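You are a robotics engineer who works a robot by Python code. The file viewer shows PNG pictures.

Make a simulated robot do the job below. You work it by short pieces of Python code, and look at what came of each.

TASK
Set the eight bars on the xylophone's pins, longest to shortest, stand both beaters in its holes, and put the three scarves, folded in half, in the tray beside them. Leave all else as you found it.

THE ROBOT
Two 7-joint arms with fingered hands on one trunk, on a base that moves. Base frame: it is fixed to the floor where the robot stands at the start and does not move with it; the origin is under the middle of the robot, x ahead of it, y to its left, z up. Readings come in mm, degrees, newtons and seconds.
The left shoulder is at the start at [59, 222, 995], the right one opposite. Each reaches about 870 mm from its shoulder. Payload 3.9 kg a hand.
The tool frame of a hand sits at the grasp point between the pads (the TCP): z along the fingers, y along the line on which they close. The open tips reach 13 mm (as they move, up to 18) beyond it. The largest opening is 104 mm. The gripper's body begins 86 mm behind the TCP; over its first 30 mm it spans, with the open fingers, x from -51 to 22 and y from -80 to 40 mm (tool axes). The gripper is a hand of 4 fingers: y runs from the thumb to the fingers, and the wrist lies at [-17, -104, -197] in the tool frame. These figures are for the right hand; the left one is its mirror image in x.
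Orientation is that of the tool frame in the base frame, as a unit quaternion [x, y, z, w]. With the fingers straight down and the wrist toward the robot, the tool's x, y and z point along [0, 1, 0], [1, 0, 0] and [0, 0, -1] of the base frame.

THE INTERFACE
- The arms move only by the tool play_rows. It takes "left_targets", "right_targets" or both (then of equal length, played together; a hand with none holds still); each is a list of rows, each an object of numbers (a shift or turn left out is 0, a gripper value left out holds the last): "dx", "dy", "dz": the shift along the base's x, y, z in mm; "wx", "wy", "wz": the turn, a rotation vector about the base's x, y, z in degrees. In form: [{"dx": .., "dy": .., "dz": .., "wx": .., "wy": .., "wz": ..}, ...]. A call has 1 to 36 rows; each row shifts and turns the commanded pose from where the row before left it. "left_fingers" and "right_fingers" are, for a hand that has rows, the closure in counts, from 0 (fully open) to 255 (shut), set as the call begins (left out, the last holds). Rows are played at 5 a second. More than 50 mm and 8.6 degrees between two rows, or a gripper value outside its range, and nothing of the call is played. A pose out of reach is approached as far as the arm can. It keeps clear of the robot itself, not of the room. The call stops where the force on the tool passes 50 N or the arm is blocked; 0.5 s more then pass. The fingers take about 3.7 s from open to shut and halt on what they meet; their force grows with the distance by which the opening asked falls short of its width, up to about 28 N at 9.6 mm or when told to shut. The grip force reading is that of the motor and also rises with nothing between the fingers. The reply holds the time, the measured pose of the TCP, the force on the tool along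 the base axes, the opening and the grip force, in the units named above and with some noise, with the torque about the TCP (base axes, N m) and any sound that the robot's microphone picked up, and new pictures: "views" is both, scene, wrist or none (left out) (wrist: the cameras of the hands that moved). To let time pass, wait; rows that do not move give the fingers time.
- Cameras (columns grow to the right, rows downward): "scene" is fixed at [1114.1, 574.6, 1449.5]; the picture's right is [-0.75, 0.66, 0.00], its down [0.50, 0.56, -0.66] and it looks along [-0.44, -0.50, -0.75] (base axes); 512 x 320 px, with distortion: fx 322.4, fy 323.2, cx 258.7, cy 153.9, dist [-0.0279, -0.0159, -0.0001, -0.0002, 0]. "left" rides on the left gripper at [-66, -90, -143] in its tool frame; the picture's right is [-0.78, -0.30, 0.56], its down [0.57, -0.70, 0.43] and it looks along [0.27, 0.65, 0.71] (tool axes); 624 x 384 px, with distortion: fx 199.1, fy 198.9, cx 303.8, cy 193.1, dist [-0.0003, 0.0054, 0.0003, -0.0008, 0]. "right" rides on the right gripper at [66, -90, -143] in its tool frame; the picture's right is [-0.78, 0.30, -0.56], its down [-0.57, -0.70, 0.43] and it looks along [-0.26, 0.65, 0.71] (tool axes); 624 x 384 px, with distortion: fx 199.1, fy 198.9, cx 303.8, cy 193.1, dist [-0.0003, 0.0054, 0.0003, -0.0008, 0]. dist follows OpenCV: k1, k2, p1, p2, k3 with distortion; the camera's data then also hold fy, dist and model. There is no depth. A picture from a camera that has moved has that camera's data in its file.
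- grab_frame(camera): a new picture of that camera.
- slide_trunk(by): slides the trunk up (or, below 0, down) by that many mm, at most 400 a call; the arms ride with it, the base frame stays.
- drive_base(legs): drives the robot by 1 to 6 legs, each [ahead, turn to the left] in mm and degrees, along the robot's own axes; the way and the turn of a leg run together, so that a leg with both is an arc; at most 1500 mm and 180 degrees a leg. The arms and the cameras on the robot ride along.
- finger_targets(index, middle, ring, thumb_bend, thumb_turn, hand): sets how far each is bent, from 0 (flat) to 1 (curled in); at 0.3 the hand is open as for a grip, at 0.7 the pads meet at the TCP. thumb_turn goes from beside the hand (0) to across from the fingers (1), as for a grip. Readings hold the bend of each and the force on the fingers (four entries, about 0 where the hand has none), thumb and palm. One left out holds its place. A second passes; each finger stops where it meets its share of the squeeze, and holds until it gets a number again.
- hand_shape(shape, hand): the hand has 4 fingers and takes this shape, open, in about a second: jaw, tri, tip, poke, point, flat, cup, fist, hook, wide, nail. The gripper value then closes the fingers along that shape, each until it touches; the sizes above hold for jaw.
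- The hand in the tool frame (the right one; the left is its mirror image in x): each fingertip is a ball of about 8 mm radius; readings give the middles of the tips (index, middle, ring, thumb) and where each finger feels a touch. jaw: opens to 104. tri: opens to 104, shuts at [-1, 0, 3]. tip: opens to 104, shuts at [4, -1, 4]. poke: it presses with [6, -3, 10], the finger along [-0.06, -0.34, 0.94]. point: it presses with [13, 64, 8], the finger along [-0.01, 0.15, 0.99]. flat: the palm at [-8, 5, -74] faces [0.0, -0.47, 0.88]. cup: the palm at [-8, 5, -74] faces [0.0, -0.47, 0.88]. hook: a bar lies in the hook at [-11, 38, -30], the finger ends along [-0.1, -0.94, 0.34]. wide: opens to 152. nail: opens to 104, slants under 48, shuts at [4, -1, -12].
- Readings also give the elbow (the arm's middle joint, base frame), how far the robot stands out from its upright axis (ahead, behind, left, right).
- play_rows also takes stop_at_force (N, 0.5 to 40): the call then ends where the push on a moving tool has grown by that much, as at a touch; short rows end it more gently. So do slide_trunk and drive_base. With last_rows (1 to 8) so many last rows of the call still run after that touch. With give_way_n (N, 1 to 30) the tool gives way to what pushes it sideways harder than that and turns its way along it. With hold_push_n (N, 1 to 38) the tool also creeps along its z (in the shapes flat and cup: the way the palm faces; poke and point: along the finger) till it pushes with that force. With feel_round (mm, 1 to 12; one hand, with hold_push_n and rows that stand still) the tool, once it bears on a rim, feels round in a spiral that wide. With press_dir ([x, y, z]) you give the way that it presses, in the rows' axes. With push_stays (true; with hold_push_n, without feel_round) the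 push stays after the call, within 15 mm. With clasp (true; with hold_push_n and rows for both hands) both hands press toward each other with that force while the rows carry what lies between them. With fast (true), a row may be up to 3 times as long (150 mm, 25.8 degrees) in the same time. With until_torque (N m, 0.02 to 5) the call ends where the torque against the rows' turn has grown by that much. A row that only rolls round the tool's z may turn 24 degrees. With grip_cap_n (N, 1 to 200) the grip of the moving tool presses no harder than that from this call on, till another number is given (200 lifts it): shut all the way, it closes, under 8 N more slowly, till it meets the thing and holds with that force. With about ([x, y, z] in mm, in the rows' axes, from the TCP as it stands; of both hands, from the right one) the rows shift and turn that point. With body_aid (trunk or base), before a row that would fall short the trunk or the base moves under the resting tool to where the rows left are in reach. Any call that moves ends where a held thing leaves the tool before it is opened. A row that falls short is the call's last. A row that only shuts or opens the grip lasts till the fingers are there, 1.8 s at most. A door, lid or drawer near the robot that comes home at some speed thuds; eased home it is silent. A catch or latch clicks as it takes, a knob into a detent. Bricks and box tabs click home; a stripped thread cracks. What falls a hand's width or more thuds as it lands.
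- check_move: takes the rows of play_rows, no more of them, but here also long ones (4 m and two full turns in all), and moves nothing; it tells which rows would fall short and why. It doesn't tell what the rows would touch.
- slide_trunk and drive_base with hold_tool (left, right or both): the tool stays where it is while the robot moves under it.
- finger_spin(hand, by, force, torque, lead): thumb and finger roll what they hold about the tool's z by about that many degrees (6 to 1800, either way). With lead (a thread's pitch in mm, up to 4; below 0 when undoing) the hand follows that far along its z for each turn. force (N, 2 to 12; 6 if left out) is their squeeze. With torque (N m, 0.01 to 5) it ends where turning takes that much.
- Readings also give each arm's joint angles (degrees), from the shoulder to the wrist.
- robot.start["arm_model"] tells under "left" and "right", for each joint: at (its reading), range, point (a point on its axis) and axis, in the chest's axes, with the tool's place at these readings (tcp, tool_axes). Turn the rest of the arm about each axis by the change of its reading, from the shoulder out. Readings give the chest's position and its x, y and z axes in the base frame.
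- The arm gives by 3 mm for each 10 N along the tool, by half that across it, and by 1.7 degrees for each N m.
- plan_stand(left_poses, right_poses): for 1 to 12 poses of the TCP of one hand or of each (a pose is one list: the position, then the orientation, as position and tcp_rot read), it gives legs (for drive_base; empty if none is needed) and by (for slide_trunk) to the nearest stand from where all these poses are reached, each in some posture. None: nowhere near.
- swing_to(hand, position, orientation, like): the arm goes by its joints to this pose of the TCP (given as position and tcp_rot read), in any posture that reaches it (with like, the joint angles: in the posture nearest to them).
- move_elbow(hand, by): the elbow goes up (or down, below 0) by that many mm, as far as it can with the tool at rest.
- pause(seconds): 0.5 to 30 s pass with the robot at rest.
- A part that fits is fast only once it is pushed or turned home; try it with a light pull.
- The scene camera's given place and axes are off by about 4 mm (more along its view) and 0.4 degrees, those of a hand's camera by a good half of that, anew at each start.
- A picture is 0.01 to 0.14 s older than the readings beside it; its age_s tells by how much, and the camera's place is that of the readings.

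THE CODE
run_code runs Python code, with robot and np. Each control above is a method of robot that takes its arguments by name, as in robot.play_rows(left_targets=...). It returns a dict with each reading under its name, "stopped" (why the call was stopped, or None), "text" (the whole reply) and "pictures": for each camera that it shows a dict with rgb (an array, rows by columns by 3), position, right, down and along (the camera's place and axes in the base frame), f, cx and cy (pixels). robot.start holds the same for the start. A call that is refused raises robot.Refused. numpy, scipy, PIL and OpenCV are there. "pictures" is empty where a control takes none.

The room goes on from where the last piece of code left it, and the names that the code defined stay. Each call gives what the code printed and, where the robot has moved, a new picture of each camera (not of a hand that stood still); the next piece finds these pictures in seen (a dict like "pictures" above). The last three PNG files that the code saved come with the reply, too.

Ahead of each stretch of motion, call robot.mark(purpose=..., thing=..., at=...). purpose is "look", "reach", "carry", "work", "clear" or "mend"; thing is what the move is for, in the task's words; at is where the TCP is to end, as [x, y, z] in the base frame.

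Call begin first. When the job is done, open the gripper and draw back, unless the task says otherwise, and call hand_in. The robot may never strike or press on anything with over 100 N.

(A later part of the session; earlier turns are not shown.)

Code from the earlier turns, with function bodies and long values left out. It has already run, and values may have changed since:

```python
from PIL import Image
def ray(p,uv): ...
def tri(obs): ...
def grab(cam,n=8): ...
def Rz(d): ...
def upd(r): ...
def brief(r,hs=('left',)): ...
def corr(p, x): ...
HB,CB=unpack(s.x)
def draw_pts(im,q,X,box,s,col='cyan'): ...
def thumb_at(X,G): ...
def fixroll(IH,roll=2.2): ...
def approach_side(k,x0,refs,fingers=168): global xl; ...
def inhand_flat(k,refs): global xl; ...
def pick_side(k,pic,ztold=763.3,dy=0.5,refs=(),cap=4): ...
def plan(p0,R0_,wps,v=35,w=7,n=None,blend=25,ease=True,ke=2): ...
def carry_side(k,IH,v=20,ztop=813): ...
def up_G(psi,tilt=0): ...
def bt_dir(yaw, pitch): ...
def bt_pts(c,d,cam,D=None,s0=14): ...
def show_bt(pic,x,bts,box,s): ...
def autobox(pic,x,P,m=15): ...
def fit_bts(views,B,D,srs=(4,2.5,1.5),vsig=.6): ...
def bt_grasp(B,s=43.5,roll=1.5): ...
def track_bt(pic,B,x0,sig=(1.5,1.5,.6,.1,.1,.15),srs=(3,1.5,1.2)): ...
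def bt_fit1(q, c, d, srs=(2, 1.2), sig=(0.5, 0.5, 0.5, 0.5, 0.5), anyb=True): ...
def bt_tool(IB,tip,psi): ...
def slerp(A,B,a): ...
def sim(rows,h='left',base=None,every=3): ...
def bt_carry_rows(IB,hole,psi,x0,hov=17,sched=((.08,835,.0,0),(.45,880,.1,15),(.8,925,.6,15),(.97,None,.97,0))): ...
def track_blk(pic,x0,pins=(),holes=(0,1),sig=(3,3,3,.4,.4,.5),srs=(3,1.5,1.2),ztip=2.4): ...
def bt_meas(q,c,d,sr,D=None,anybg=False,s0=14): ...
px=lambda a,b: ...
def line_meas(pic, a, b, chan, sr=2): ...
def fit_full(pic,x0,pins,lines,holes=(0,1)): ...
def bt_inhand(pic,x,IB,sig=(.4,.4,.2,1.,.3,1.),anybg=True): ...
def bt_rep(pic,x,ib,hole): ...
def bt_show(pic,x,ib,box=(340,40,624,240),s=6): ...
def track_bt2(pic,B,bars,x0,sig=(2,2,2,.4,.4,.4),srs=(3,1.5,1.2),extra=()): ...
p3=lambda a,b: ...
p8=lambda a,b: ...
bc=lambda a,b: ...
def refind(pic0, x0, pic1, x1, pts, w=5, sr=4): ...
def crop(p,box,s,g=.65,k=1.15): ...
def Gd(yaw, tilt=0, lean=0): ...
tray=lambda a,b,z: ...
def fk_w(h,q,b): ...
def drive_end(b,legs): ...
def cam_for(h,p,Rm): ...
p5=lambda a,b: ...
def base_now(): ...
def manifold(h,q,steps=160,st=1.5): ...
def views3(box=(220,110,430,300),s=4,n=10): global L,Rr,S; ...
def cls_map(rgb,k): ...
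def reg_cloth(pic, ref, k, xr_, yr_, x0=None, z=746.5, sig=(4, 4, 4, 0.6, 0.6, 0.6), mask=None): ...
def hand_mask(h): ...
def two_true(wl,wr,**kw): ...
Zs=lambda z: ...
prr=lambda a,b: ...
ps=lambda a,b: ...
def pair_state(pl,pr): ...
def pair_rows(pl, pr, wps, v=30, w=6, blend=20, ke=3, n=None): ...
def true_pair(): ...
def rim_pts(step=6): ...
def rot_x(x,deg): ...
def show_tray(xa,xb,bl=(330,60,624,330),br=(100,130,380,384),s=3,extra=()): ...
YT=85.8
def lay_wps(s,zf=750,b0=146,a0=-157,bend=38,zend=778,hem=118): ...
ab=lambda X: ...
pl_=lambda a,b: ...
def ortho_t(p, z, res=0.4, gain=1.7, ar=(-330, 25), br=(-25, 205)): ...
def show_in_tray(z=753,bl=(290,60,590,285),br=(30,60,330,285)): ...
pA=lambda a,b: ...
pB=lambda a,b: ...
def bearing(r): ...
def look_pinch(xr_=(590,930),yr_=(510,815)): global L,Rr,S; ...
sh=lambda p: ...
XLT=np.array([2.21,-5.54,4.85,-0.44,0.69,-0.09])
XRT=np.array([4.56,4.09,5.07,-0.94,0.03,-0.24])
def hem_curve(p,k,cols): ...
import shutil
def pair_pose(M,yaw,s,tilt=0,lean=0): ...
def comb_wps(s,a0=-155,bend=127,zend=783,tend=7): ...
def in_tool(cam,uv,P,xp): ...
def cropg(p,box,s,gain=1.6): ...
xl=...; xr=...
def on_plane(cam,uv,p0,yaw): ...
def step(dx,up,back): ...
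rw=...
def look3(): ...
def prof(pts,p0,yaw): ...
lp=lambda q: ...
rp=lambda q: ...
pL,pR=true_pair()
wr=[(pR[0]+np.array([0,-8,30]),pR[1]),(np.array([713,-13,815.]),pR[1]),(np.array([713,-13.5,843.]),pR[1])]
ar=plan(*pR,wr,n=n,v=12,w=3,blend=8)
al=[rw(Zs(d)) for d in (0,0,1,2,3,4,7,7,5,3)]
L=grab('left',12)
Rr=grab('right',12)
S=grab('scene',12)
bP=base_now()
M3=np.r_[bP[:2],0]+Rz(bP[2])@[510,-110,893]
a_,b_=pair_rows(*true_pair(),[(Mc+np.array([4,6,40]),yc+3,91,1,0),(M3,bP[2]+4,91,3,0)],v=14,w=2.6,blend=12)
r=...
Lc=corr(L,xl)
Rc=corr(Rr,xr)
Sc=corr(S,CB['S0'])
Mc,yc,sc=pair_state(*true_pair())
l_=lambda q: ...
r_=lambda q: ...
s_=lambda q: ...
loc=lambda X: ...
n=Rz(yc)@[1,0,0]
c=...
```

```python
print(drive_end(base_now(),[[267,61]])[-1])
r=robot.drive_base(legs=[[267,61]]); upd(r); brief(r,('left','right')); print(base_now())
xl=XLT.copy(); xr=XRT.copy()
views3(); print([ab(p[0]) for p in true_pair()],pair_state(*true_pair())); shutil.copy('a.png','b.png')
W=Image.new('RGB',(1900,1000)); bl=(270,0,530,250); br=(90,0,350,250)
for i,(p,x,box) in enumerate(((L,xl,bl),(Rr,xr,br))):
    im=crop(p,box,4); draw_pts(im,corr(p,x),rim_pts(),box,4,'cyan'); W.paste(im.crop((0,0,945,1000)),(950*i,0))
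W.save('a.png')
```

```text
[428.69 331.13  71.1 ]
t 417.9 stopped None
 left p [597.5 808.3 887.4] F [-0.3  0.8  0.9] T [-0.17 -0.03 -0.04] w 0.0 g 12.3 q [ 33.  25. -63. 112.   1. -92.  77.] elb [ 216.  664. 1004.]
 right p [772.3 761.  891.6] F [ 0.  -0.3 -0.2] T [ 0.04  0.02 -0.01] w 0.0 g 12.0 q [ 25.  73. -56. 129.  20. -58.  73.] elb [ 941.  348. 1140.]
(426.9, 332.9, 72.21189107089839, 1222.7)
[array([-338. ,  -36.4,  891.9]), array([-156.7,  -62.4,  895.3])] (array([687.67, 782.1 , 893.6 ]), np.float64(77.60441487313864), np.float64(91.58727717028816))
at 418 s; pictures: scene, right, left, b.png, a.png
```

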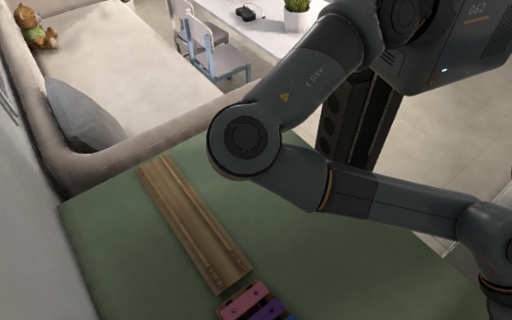

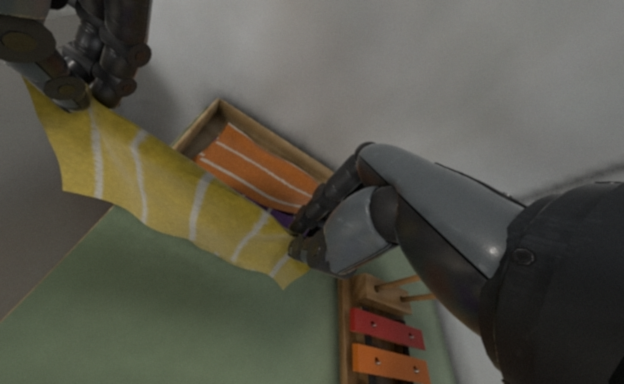

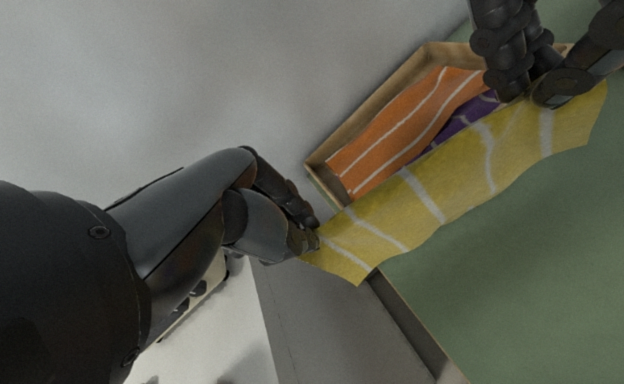

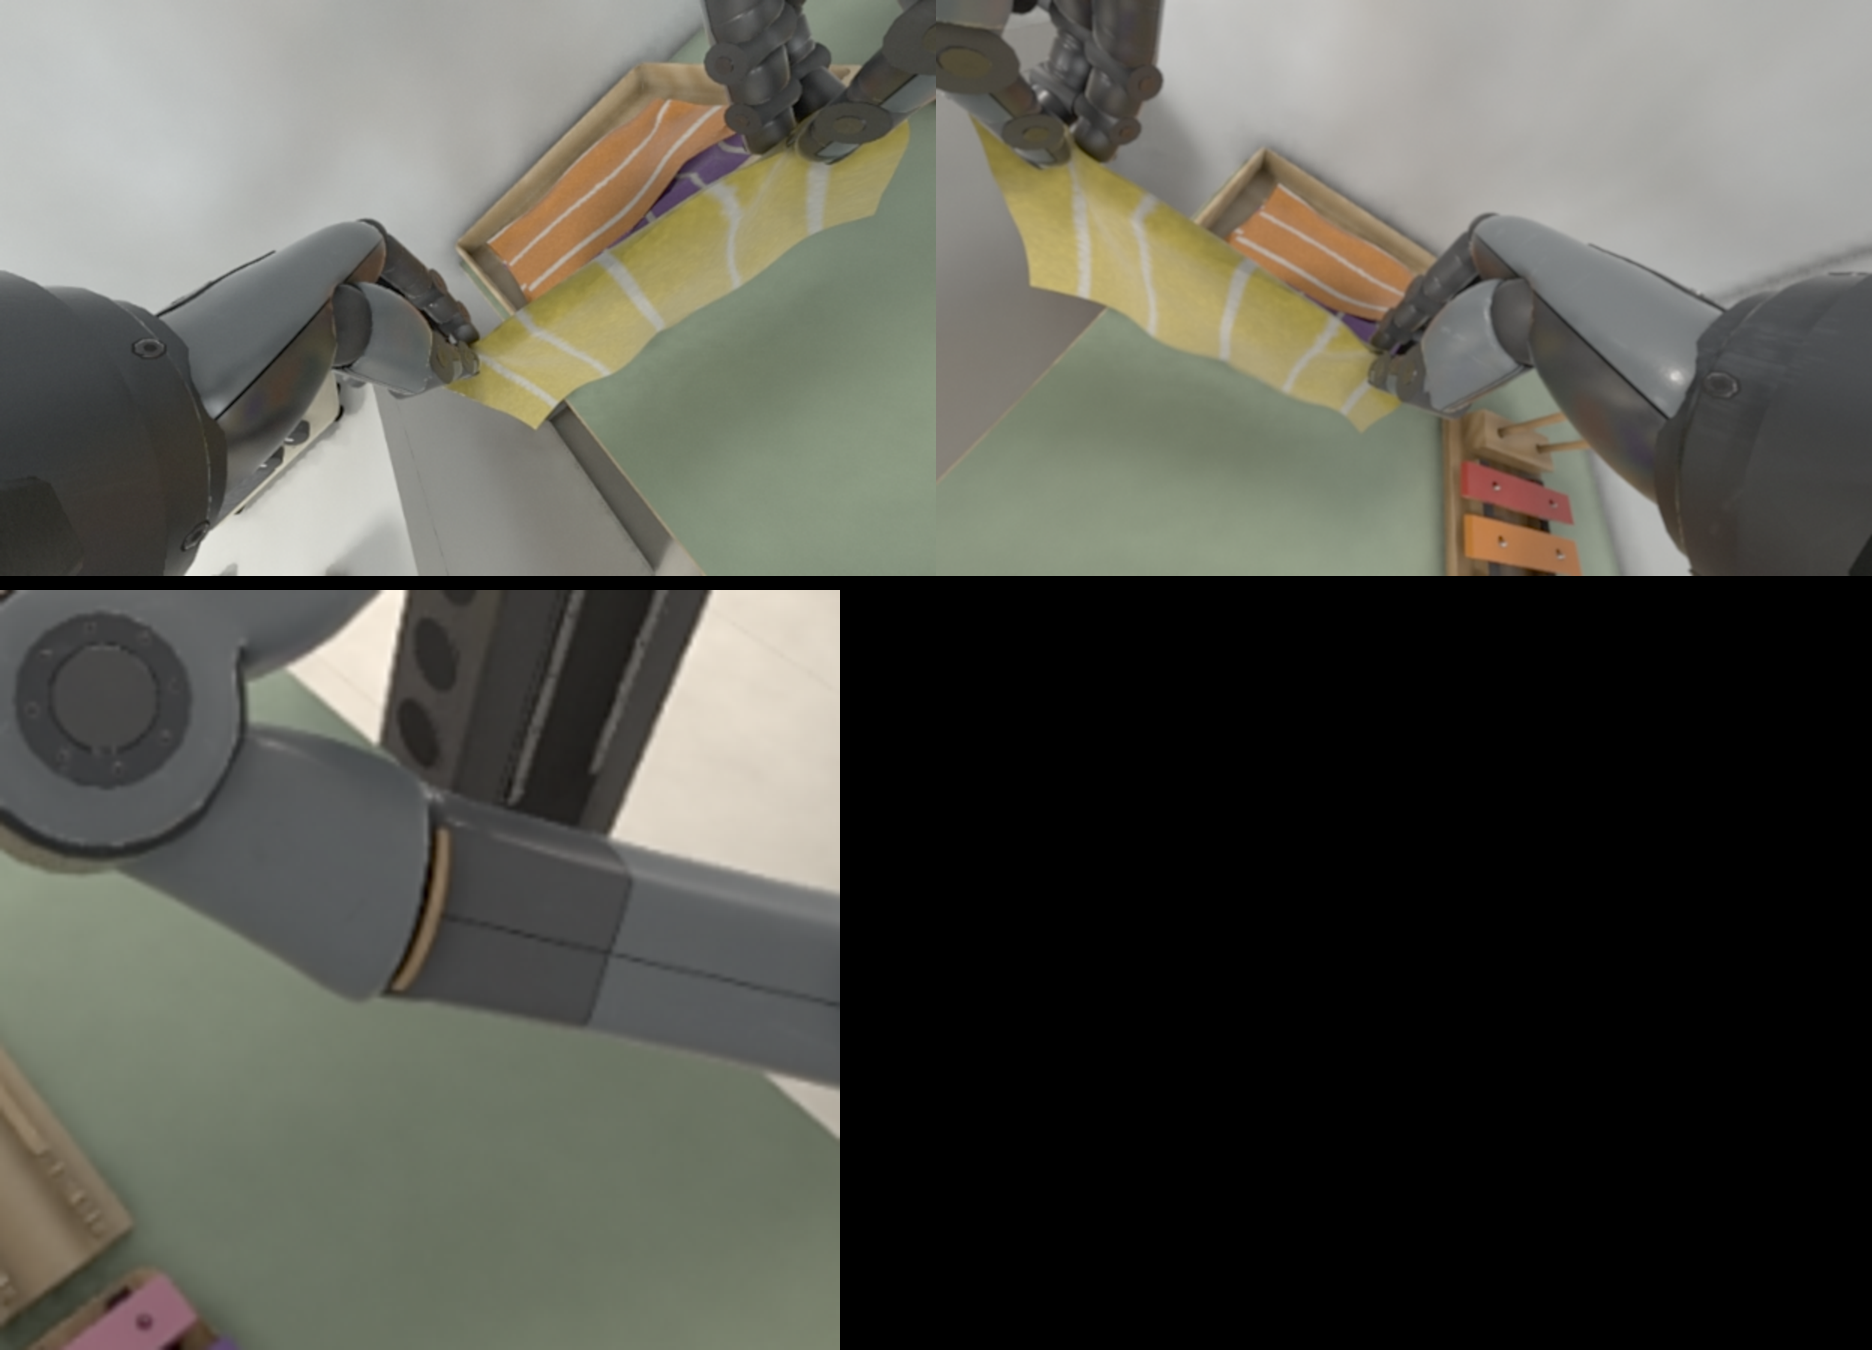

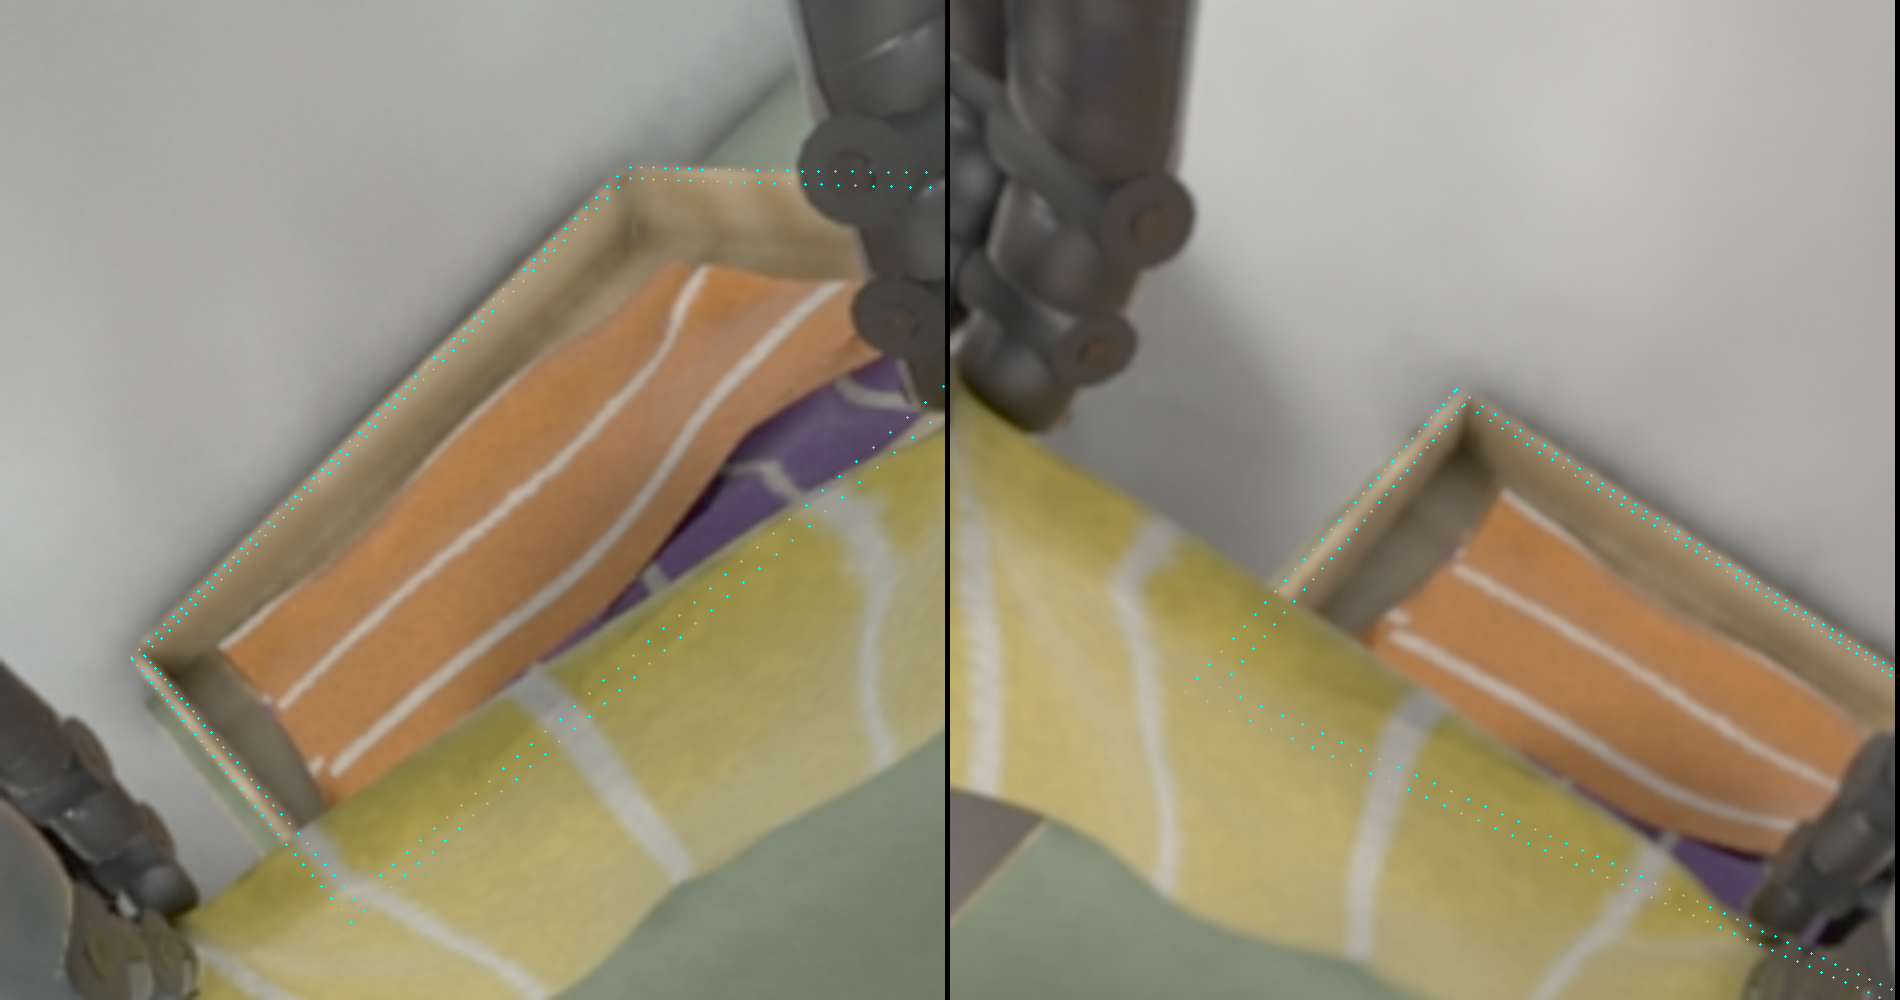

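```python
A0=-153; TOE=0.
a_,b_=pair_rows(*true_pair(),[(tray(A0,-60,889),YT,94.3,4,0)],v=16,w=2.5,blend=10); print(len(a_))
def comb_y(s,bend=146,zend=790,tend=11):
    return [(tray(A0,-25,862),YT,s,4,0),(tray(A0,60,850),YT,s,6,0),(tray(A0,116,842),YT,s,9,0),(tray(A0,138,818),YT,s,11,0),(tray(A0,bend,zend),YT,s,tend,0)]
a2,b2=pair_rows(*pair_pose(tray(A0,-60,889),YT,94.3,4,0),comb_y(94.3),v=13,w=4,blend=12); print(len(a2))
c=robot.check_move(left_targets=a_+a2,right_targets=b_+b2); print(c['text'])
if c['text'].startswith('every row'):
    r=robot.play_rows(left_targets=a_,right_targets=b_); upd(r); brief(r,('left','right'))
    views3(); print([ab(p[0]) for p in true_pair()],pair_state(*true_pair()))
```

```text
10
23
every row is in reach
left fingertips at the last pose, as now bent (base frame): [[709.0, 991.0, 783.0], [691.0, 988.0, 782.0], [670.0, 968.0, 847.0], [701.0, 976.0, 780.0]]
right fingertips at the last pose, as now bent (base frame): [[879.0, 965.0, 783.0], [896.0, 962.0, 784.0], [914.0, 941.0, 849.0], [884.0, 947.0, 781.0]]
t 421.8 stopped None
 left p [686.7 777.9 885.1] F [0.4 0.9 0.6] T [-0.19 -0.02 -0.04] w 0.0 g 12.0 q [ 40.   6. -68.  93.  -3. -99.  89.] elb [ 317.  652. 1006.]
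 right p [870.2 756.  885.6] F [-0.9  0.  -0.2] T [ 0.01 -0.03 -0.04] w 0.0 g 11.8 q [ 22.  86. -54. 121.  31. -32.  58.] elb [ 951.  314. 1196.]
[array([-246.8,  -60.1,  889.8]), array([-58.6, -60. , 889. ])] (array([781.26, 764.48, 889.43]), np.float64(85.78215700718803), np.float64(94.08757051255544))
at 422 s; pictures: scene, right, left, a.png
```

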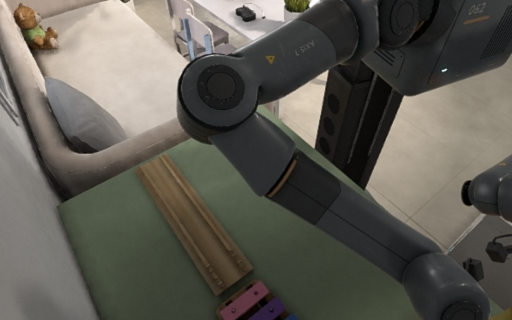

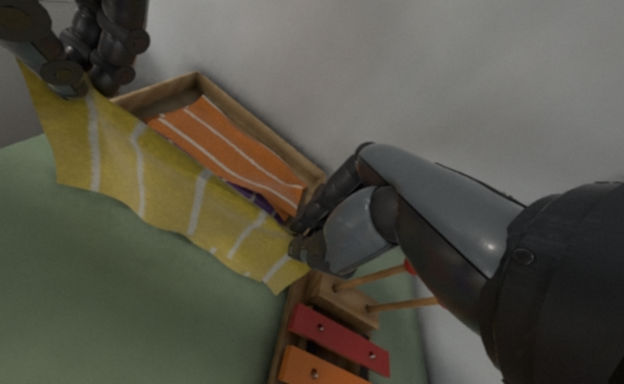

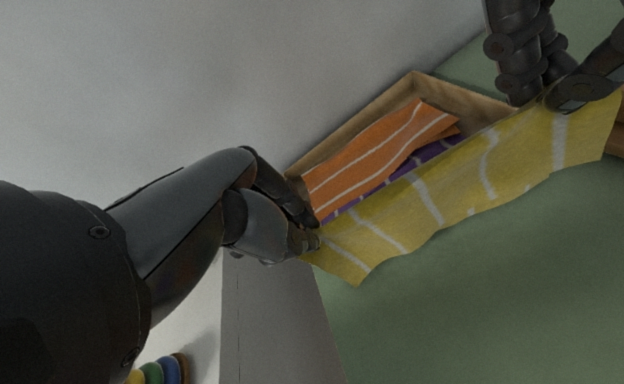

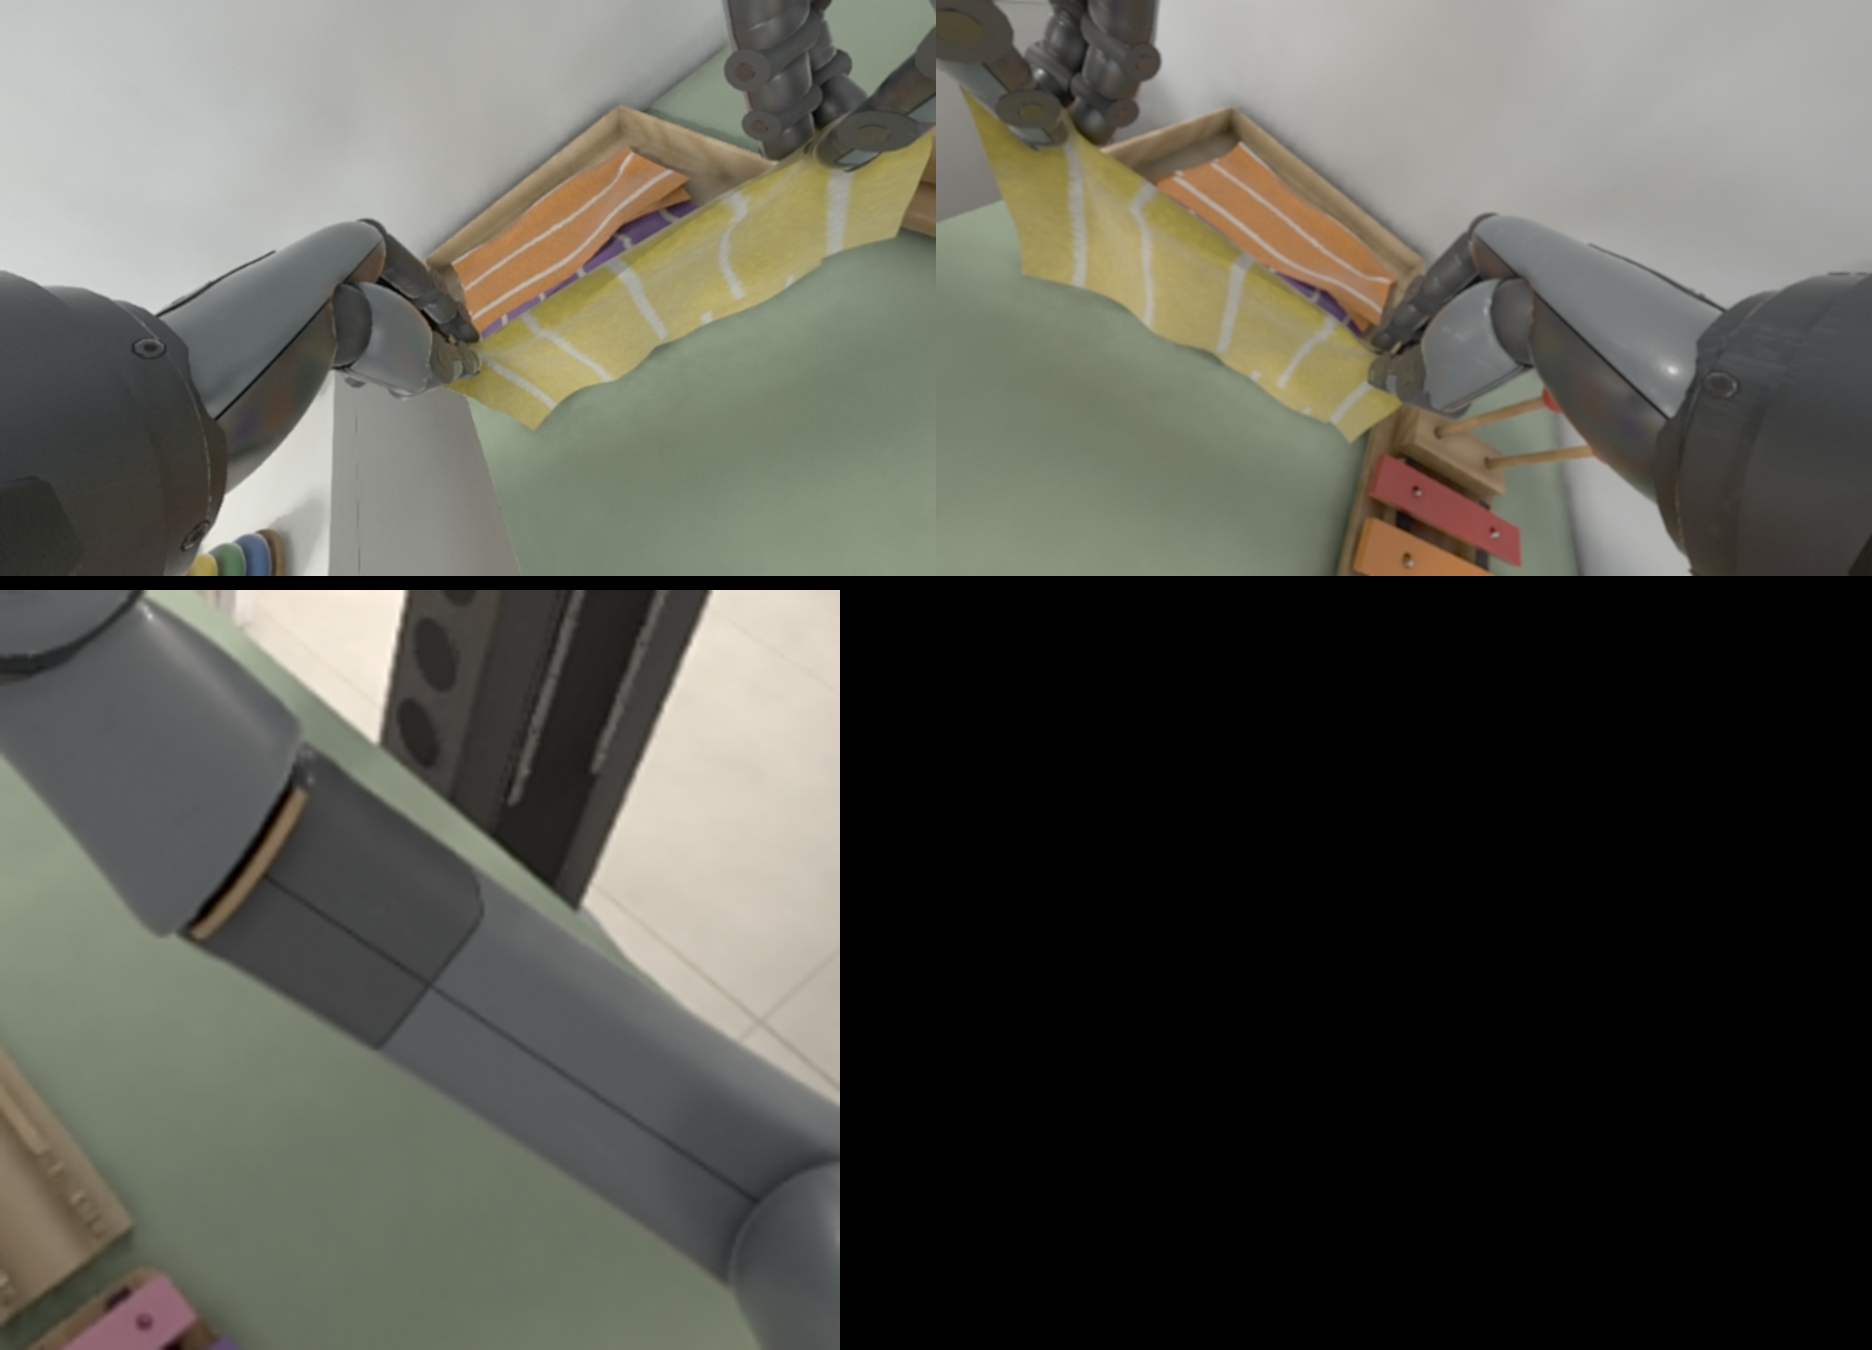

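```python
a2,b2=pair_rows(*true_pair(),comb_y(94.1),v=12,w=4,blend=12); print(len(a2))
r=robot.play_rows(left_targets=a2,right_targets=b2); upd(r); brief(r,('left','right'))
views3(); print([ab(p[0]) for p in true_pair()]); shutil.copy('a.png','b.png')
show_in_tray(z=764,bl=(300,130,600,355),br=(30,130,330,355))
```

```text
24
t 427.3 stopped None
 left p [701.6 983.1 785.2] F [0.6 0.7 1. ] T [-0.19 -0.03 -0.05] w 0.0 g 12.0 q [ 58.  -3. -77.  35.   9. -55.  95.] elb [ 391.  673. 1069.]
 right p [885.2 961.5 785.8] F [-1.2  0.  -0.6] T [ 0.07 -0.01 -0.04] w 0.0 g 12.3 q [ 44.  42. -64.  62.  37. -20.  38.] elb [ 867.  491. 1080.]
[array([-247. ,  145.8,  789.8]), array([-58.9, 146.3, 789. ])]
at 427 s; pictures: scene, right, left, b.png, a.png
```

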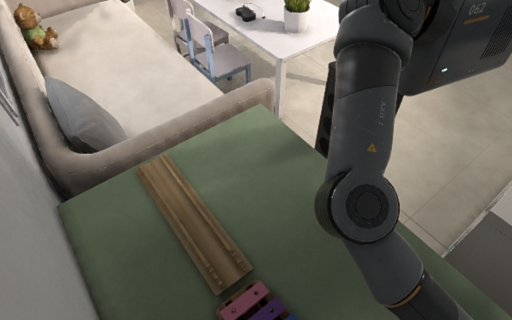

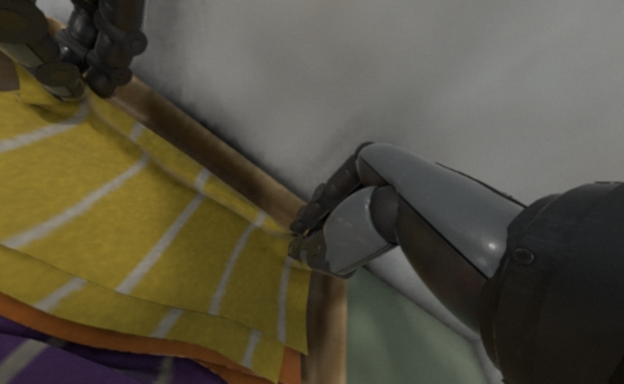

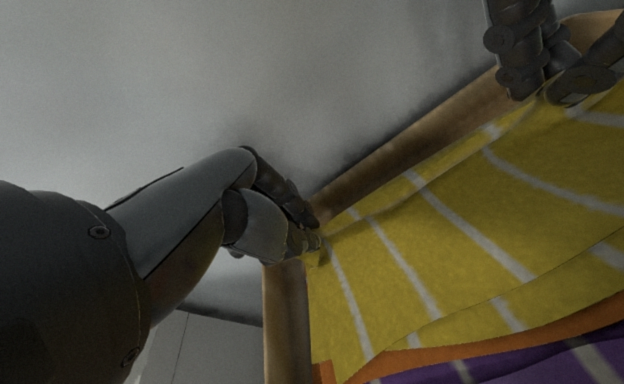

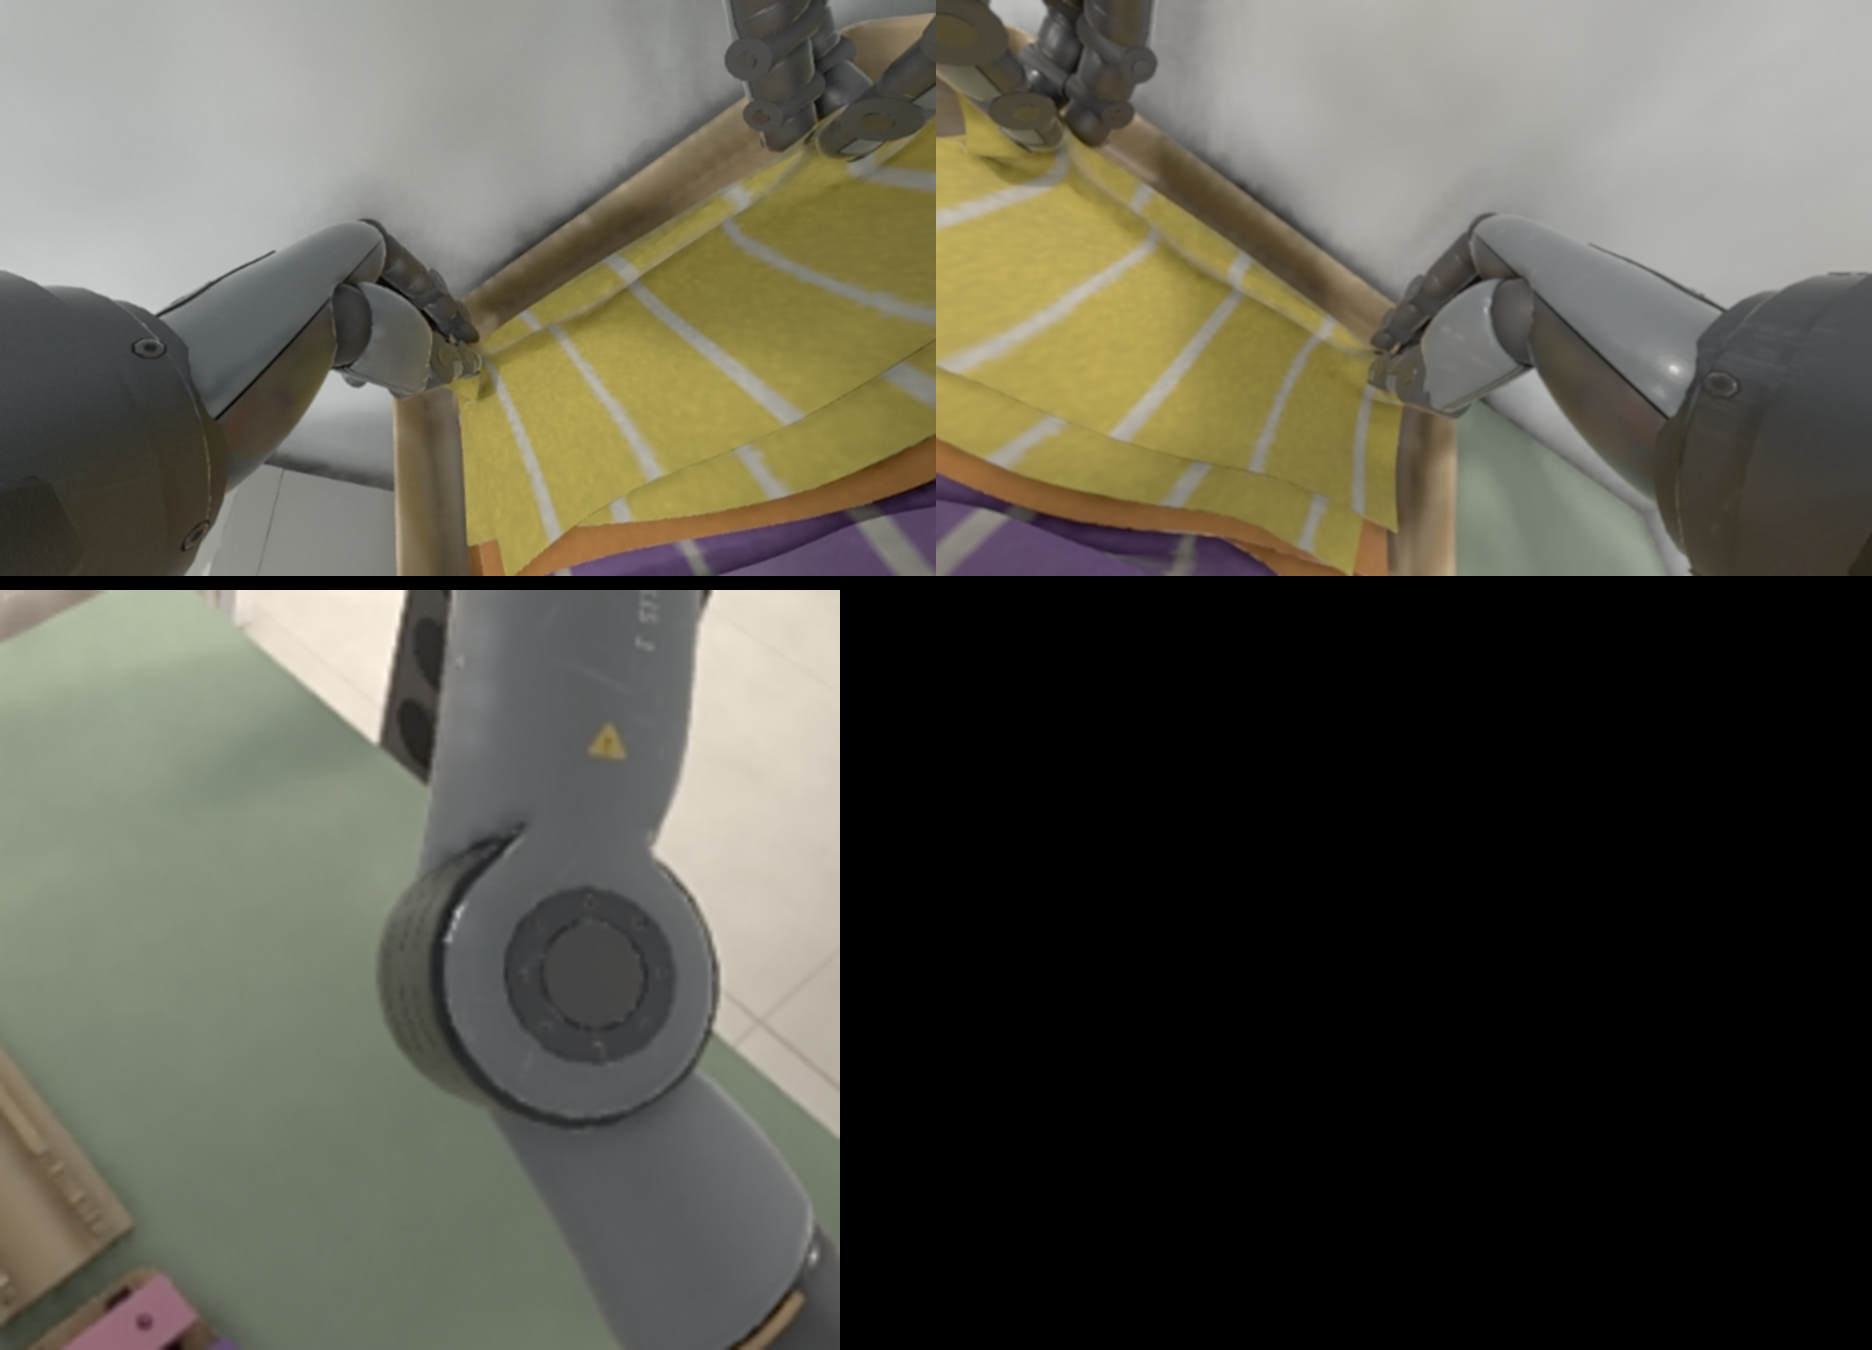

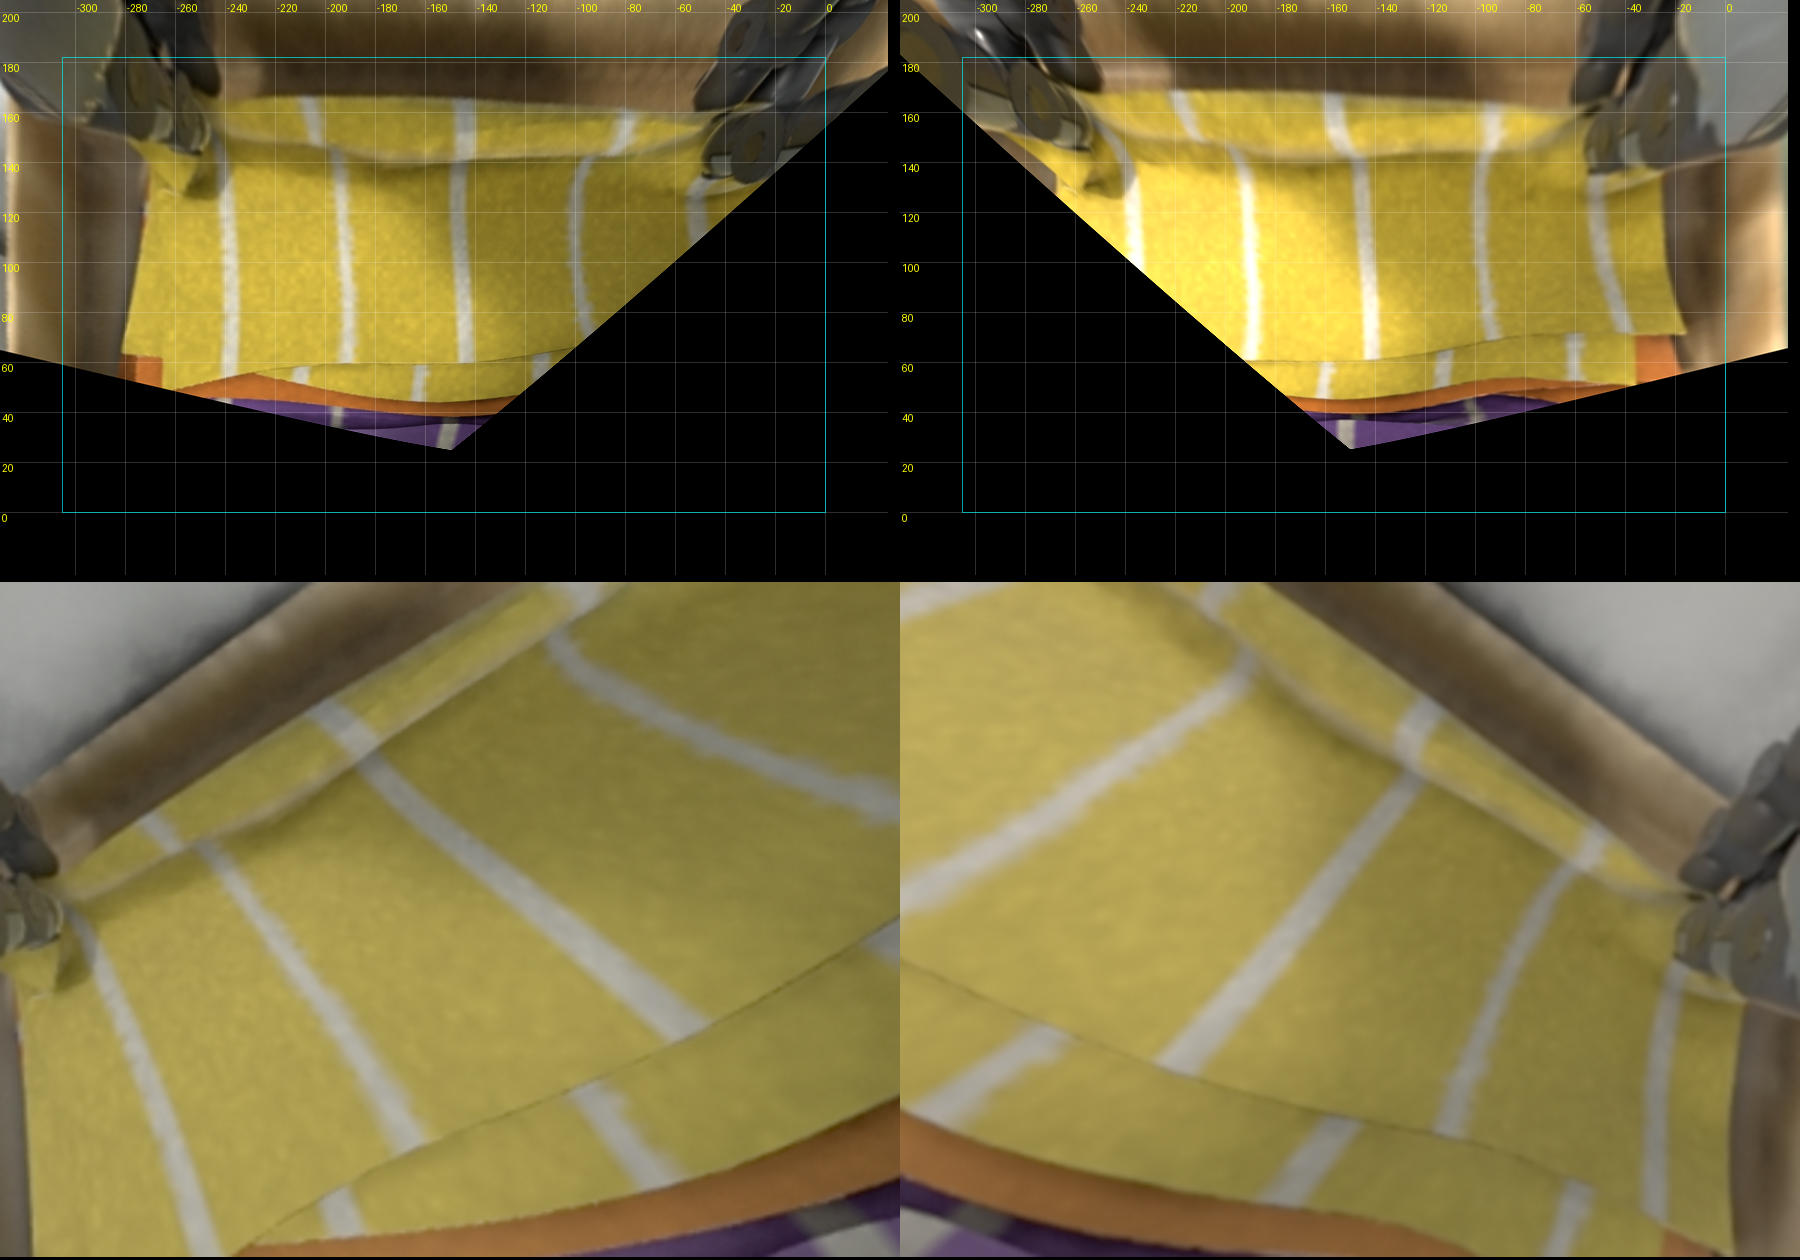

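```python
s_y=94.1
w5=[(tray(A0,145,814),YT,s_y,11,0),(tray(A0,85,878),YT,s_y,8,0),(tray(A0,55,905),YT,s_y,6,0),(tray(A0,18,906),YT,s_y,4,0)]
a_,b_=pair_rows(*true_pair(),w5,v=16,w=4,blend=10); print(len(a_))
c=robot.check_move(left_targets=a_,right_targets=b_); print(c['text'])
if c['text'].startswith('every row'):
    robot.mark(purpose='mend',thing='yellow scarf',at=list(tray(A0,18,906).round()))
    r=robot.play_rows(left_targets=a_,right_targets=b_); upd(r); brief(r,('left','right'))
    views3(); print([ab(p[0]) for p in true_pair()]); shutil.copy('a.png','b.png')
    show_in_tray(z=772,bl=(300,80,600,305),br=(30,80,330,305))
```

```text
15
every row is in reach
left fingertips at the last pose, as now bent (base frame): [[699.0, 862.0, 897.0], [681.0, 860.0, 897.0], [661.0, 847.0, 964.0], [691.0, 848.0, 896.0]]
right fingertips at the last pose, as now bent (base frame): [[869.0, 836.0, 899.0], [887.0, 834.0, 900.0], [905.0, 820.0, 967.0], [875.0, 819.0, 899.0]]
t 430.6 stopped None
 left p [692.  855.4 900.6] F [0.8 1.  0.9] T [-0.22  0.01 -0.02] w 0.0 g 12.0 q [ 55.  13. -71.  87.  14. -92.  94.] elb [ 318.  711. 1068.]
 right p [875.9 833.2 903. ] F [-1.   0.1 -0.1] T [ 0.   -0.02 -0.04] w 0.0 g 12.0 q [ 37.  75. -58. 109.  43. -38.  48.] elb [ 947.  376. 1172.]
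[array([-247.3,   17.6,  905.3]), array([-58.7,  17.5, 906.5])]
at 431 s; pictures: scene, right, left, b.png, a.png
```

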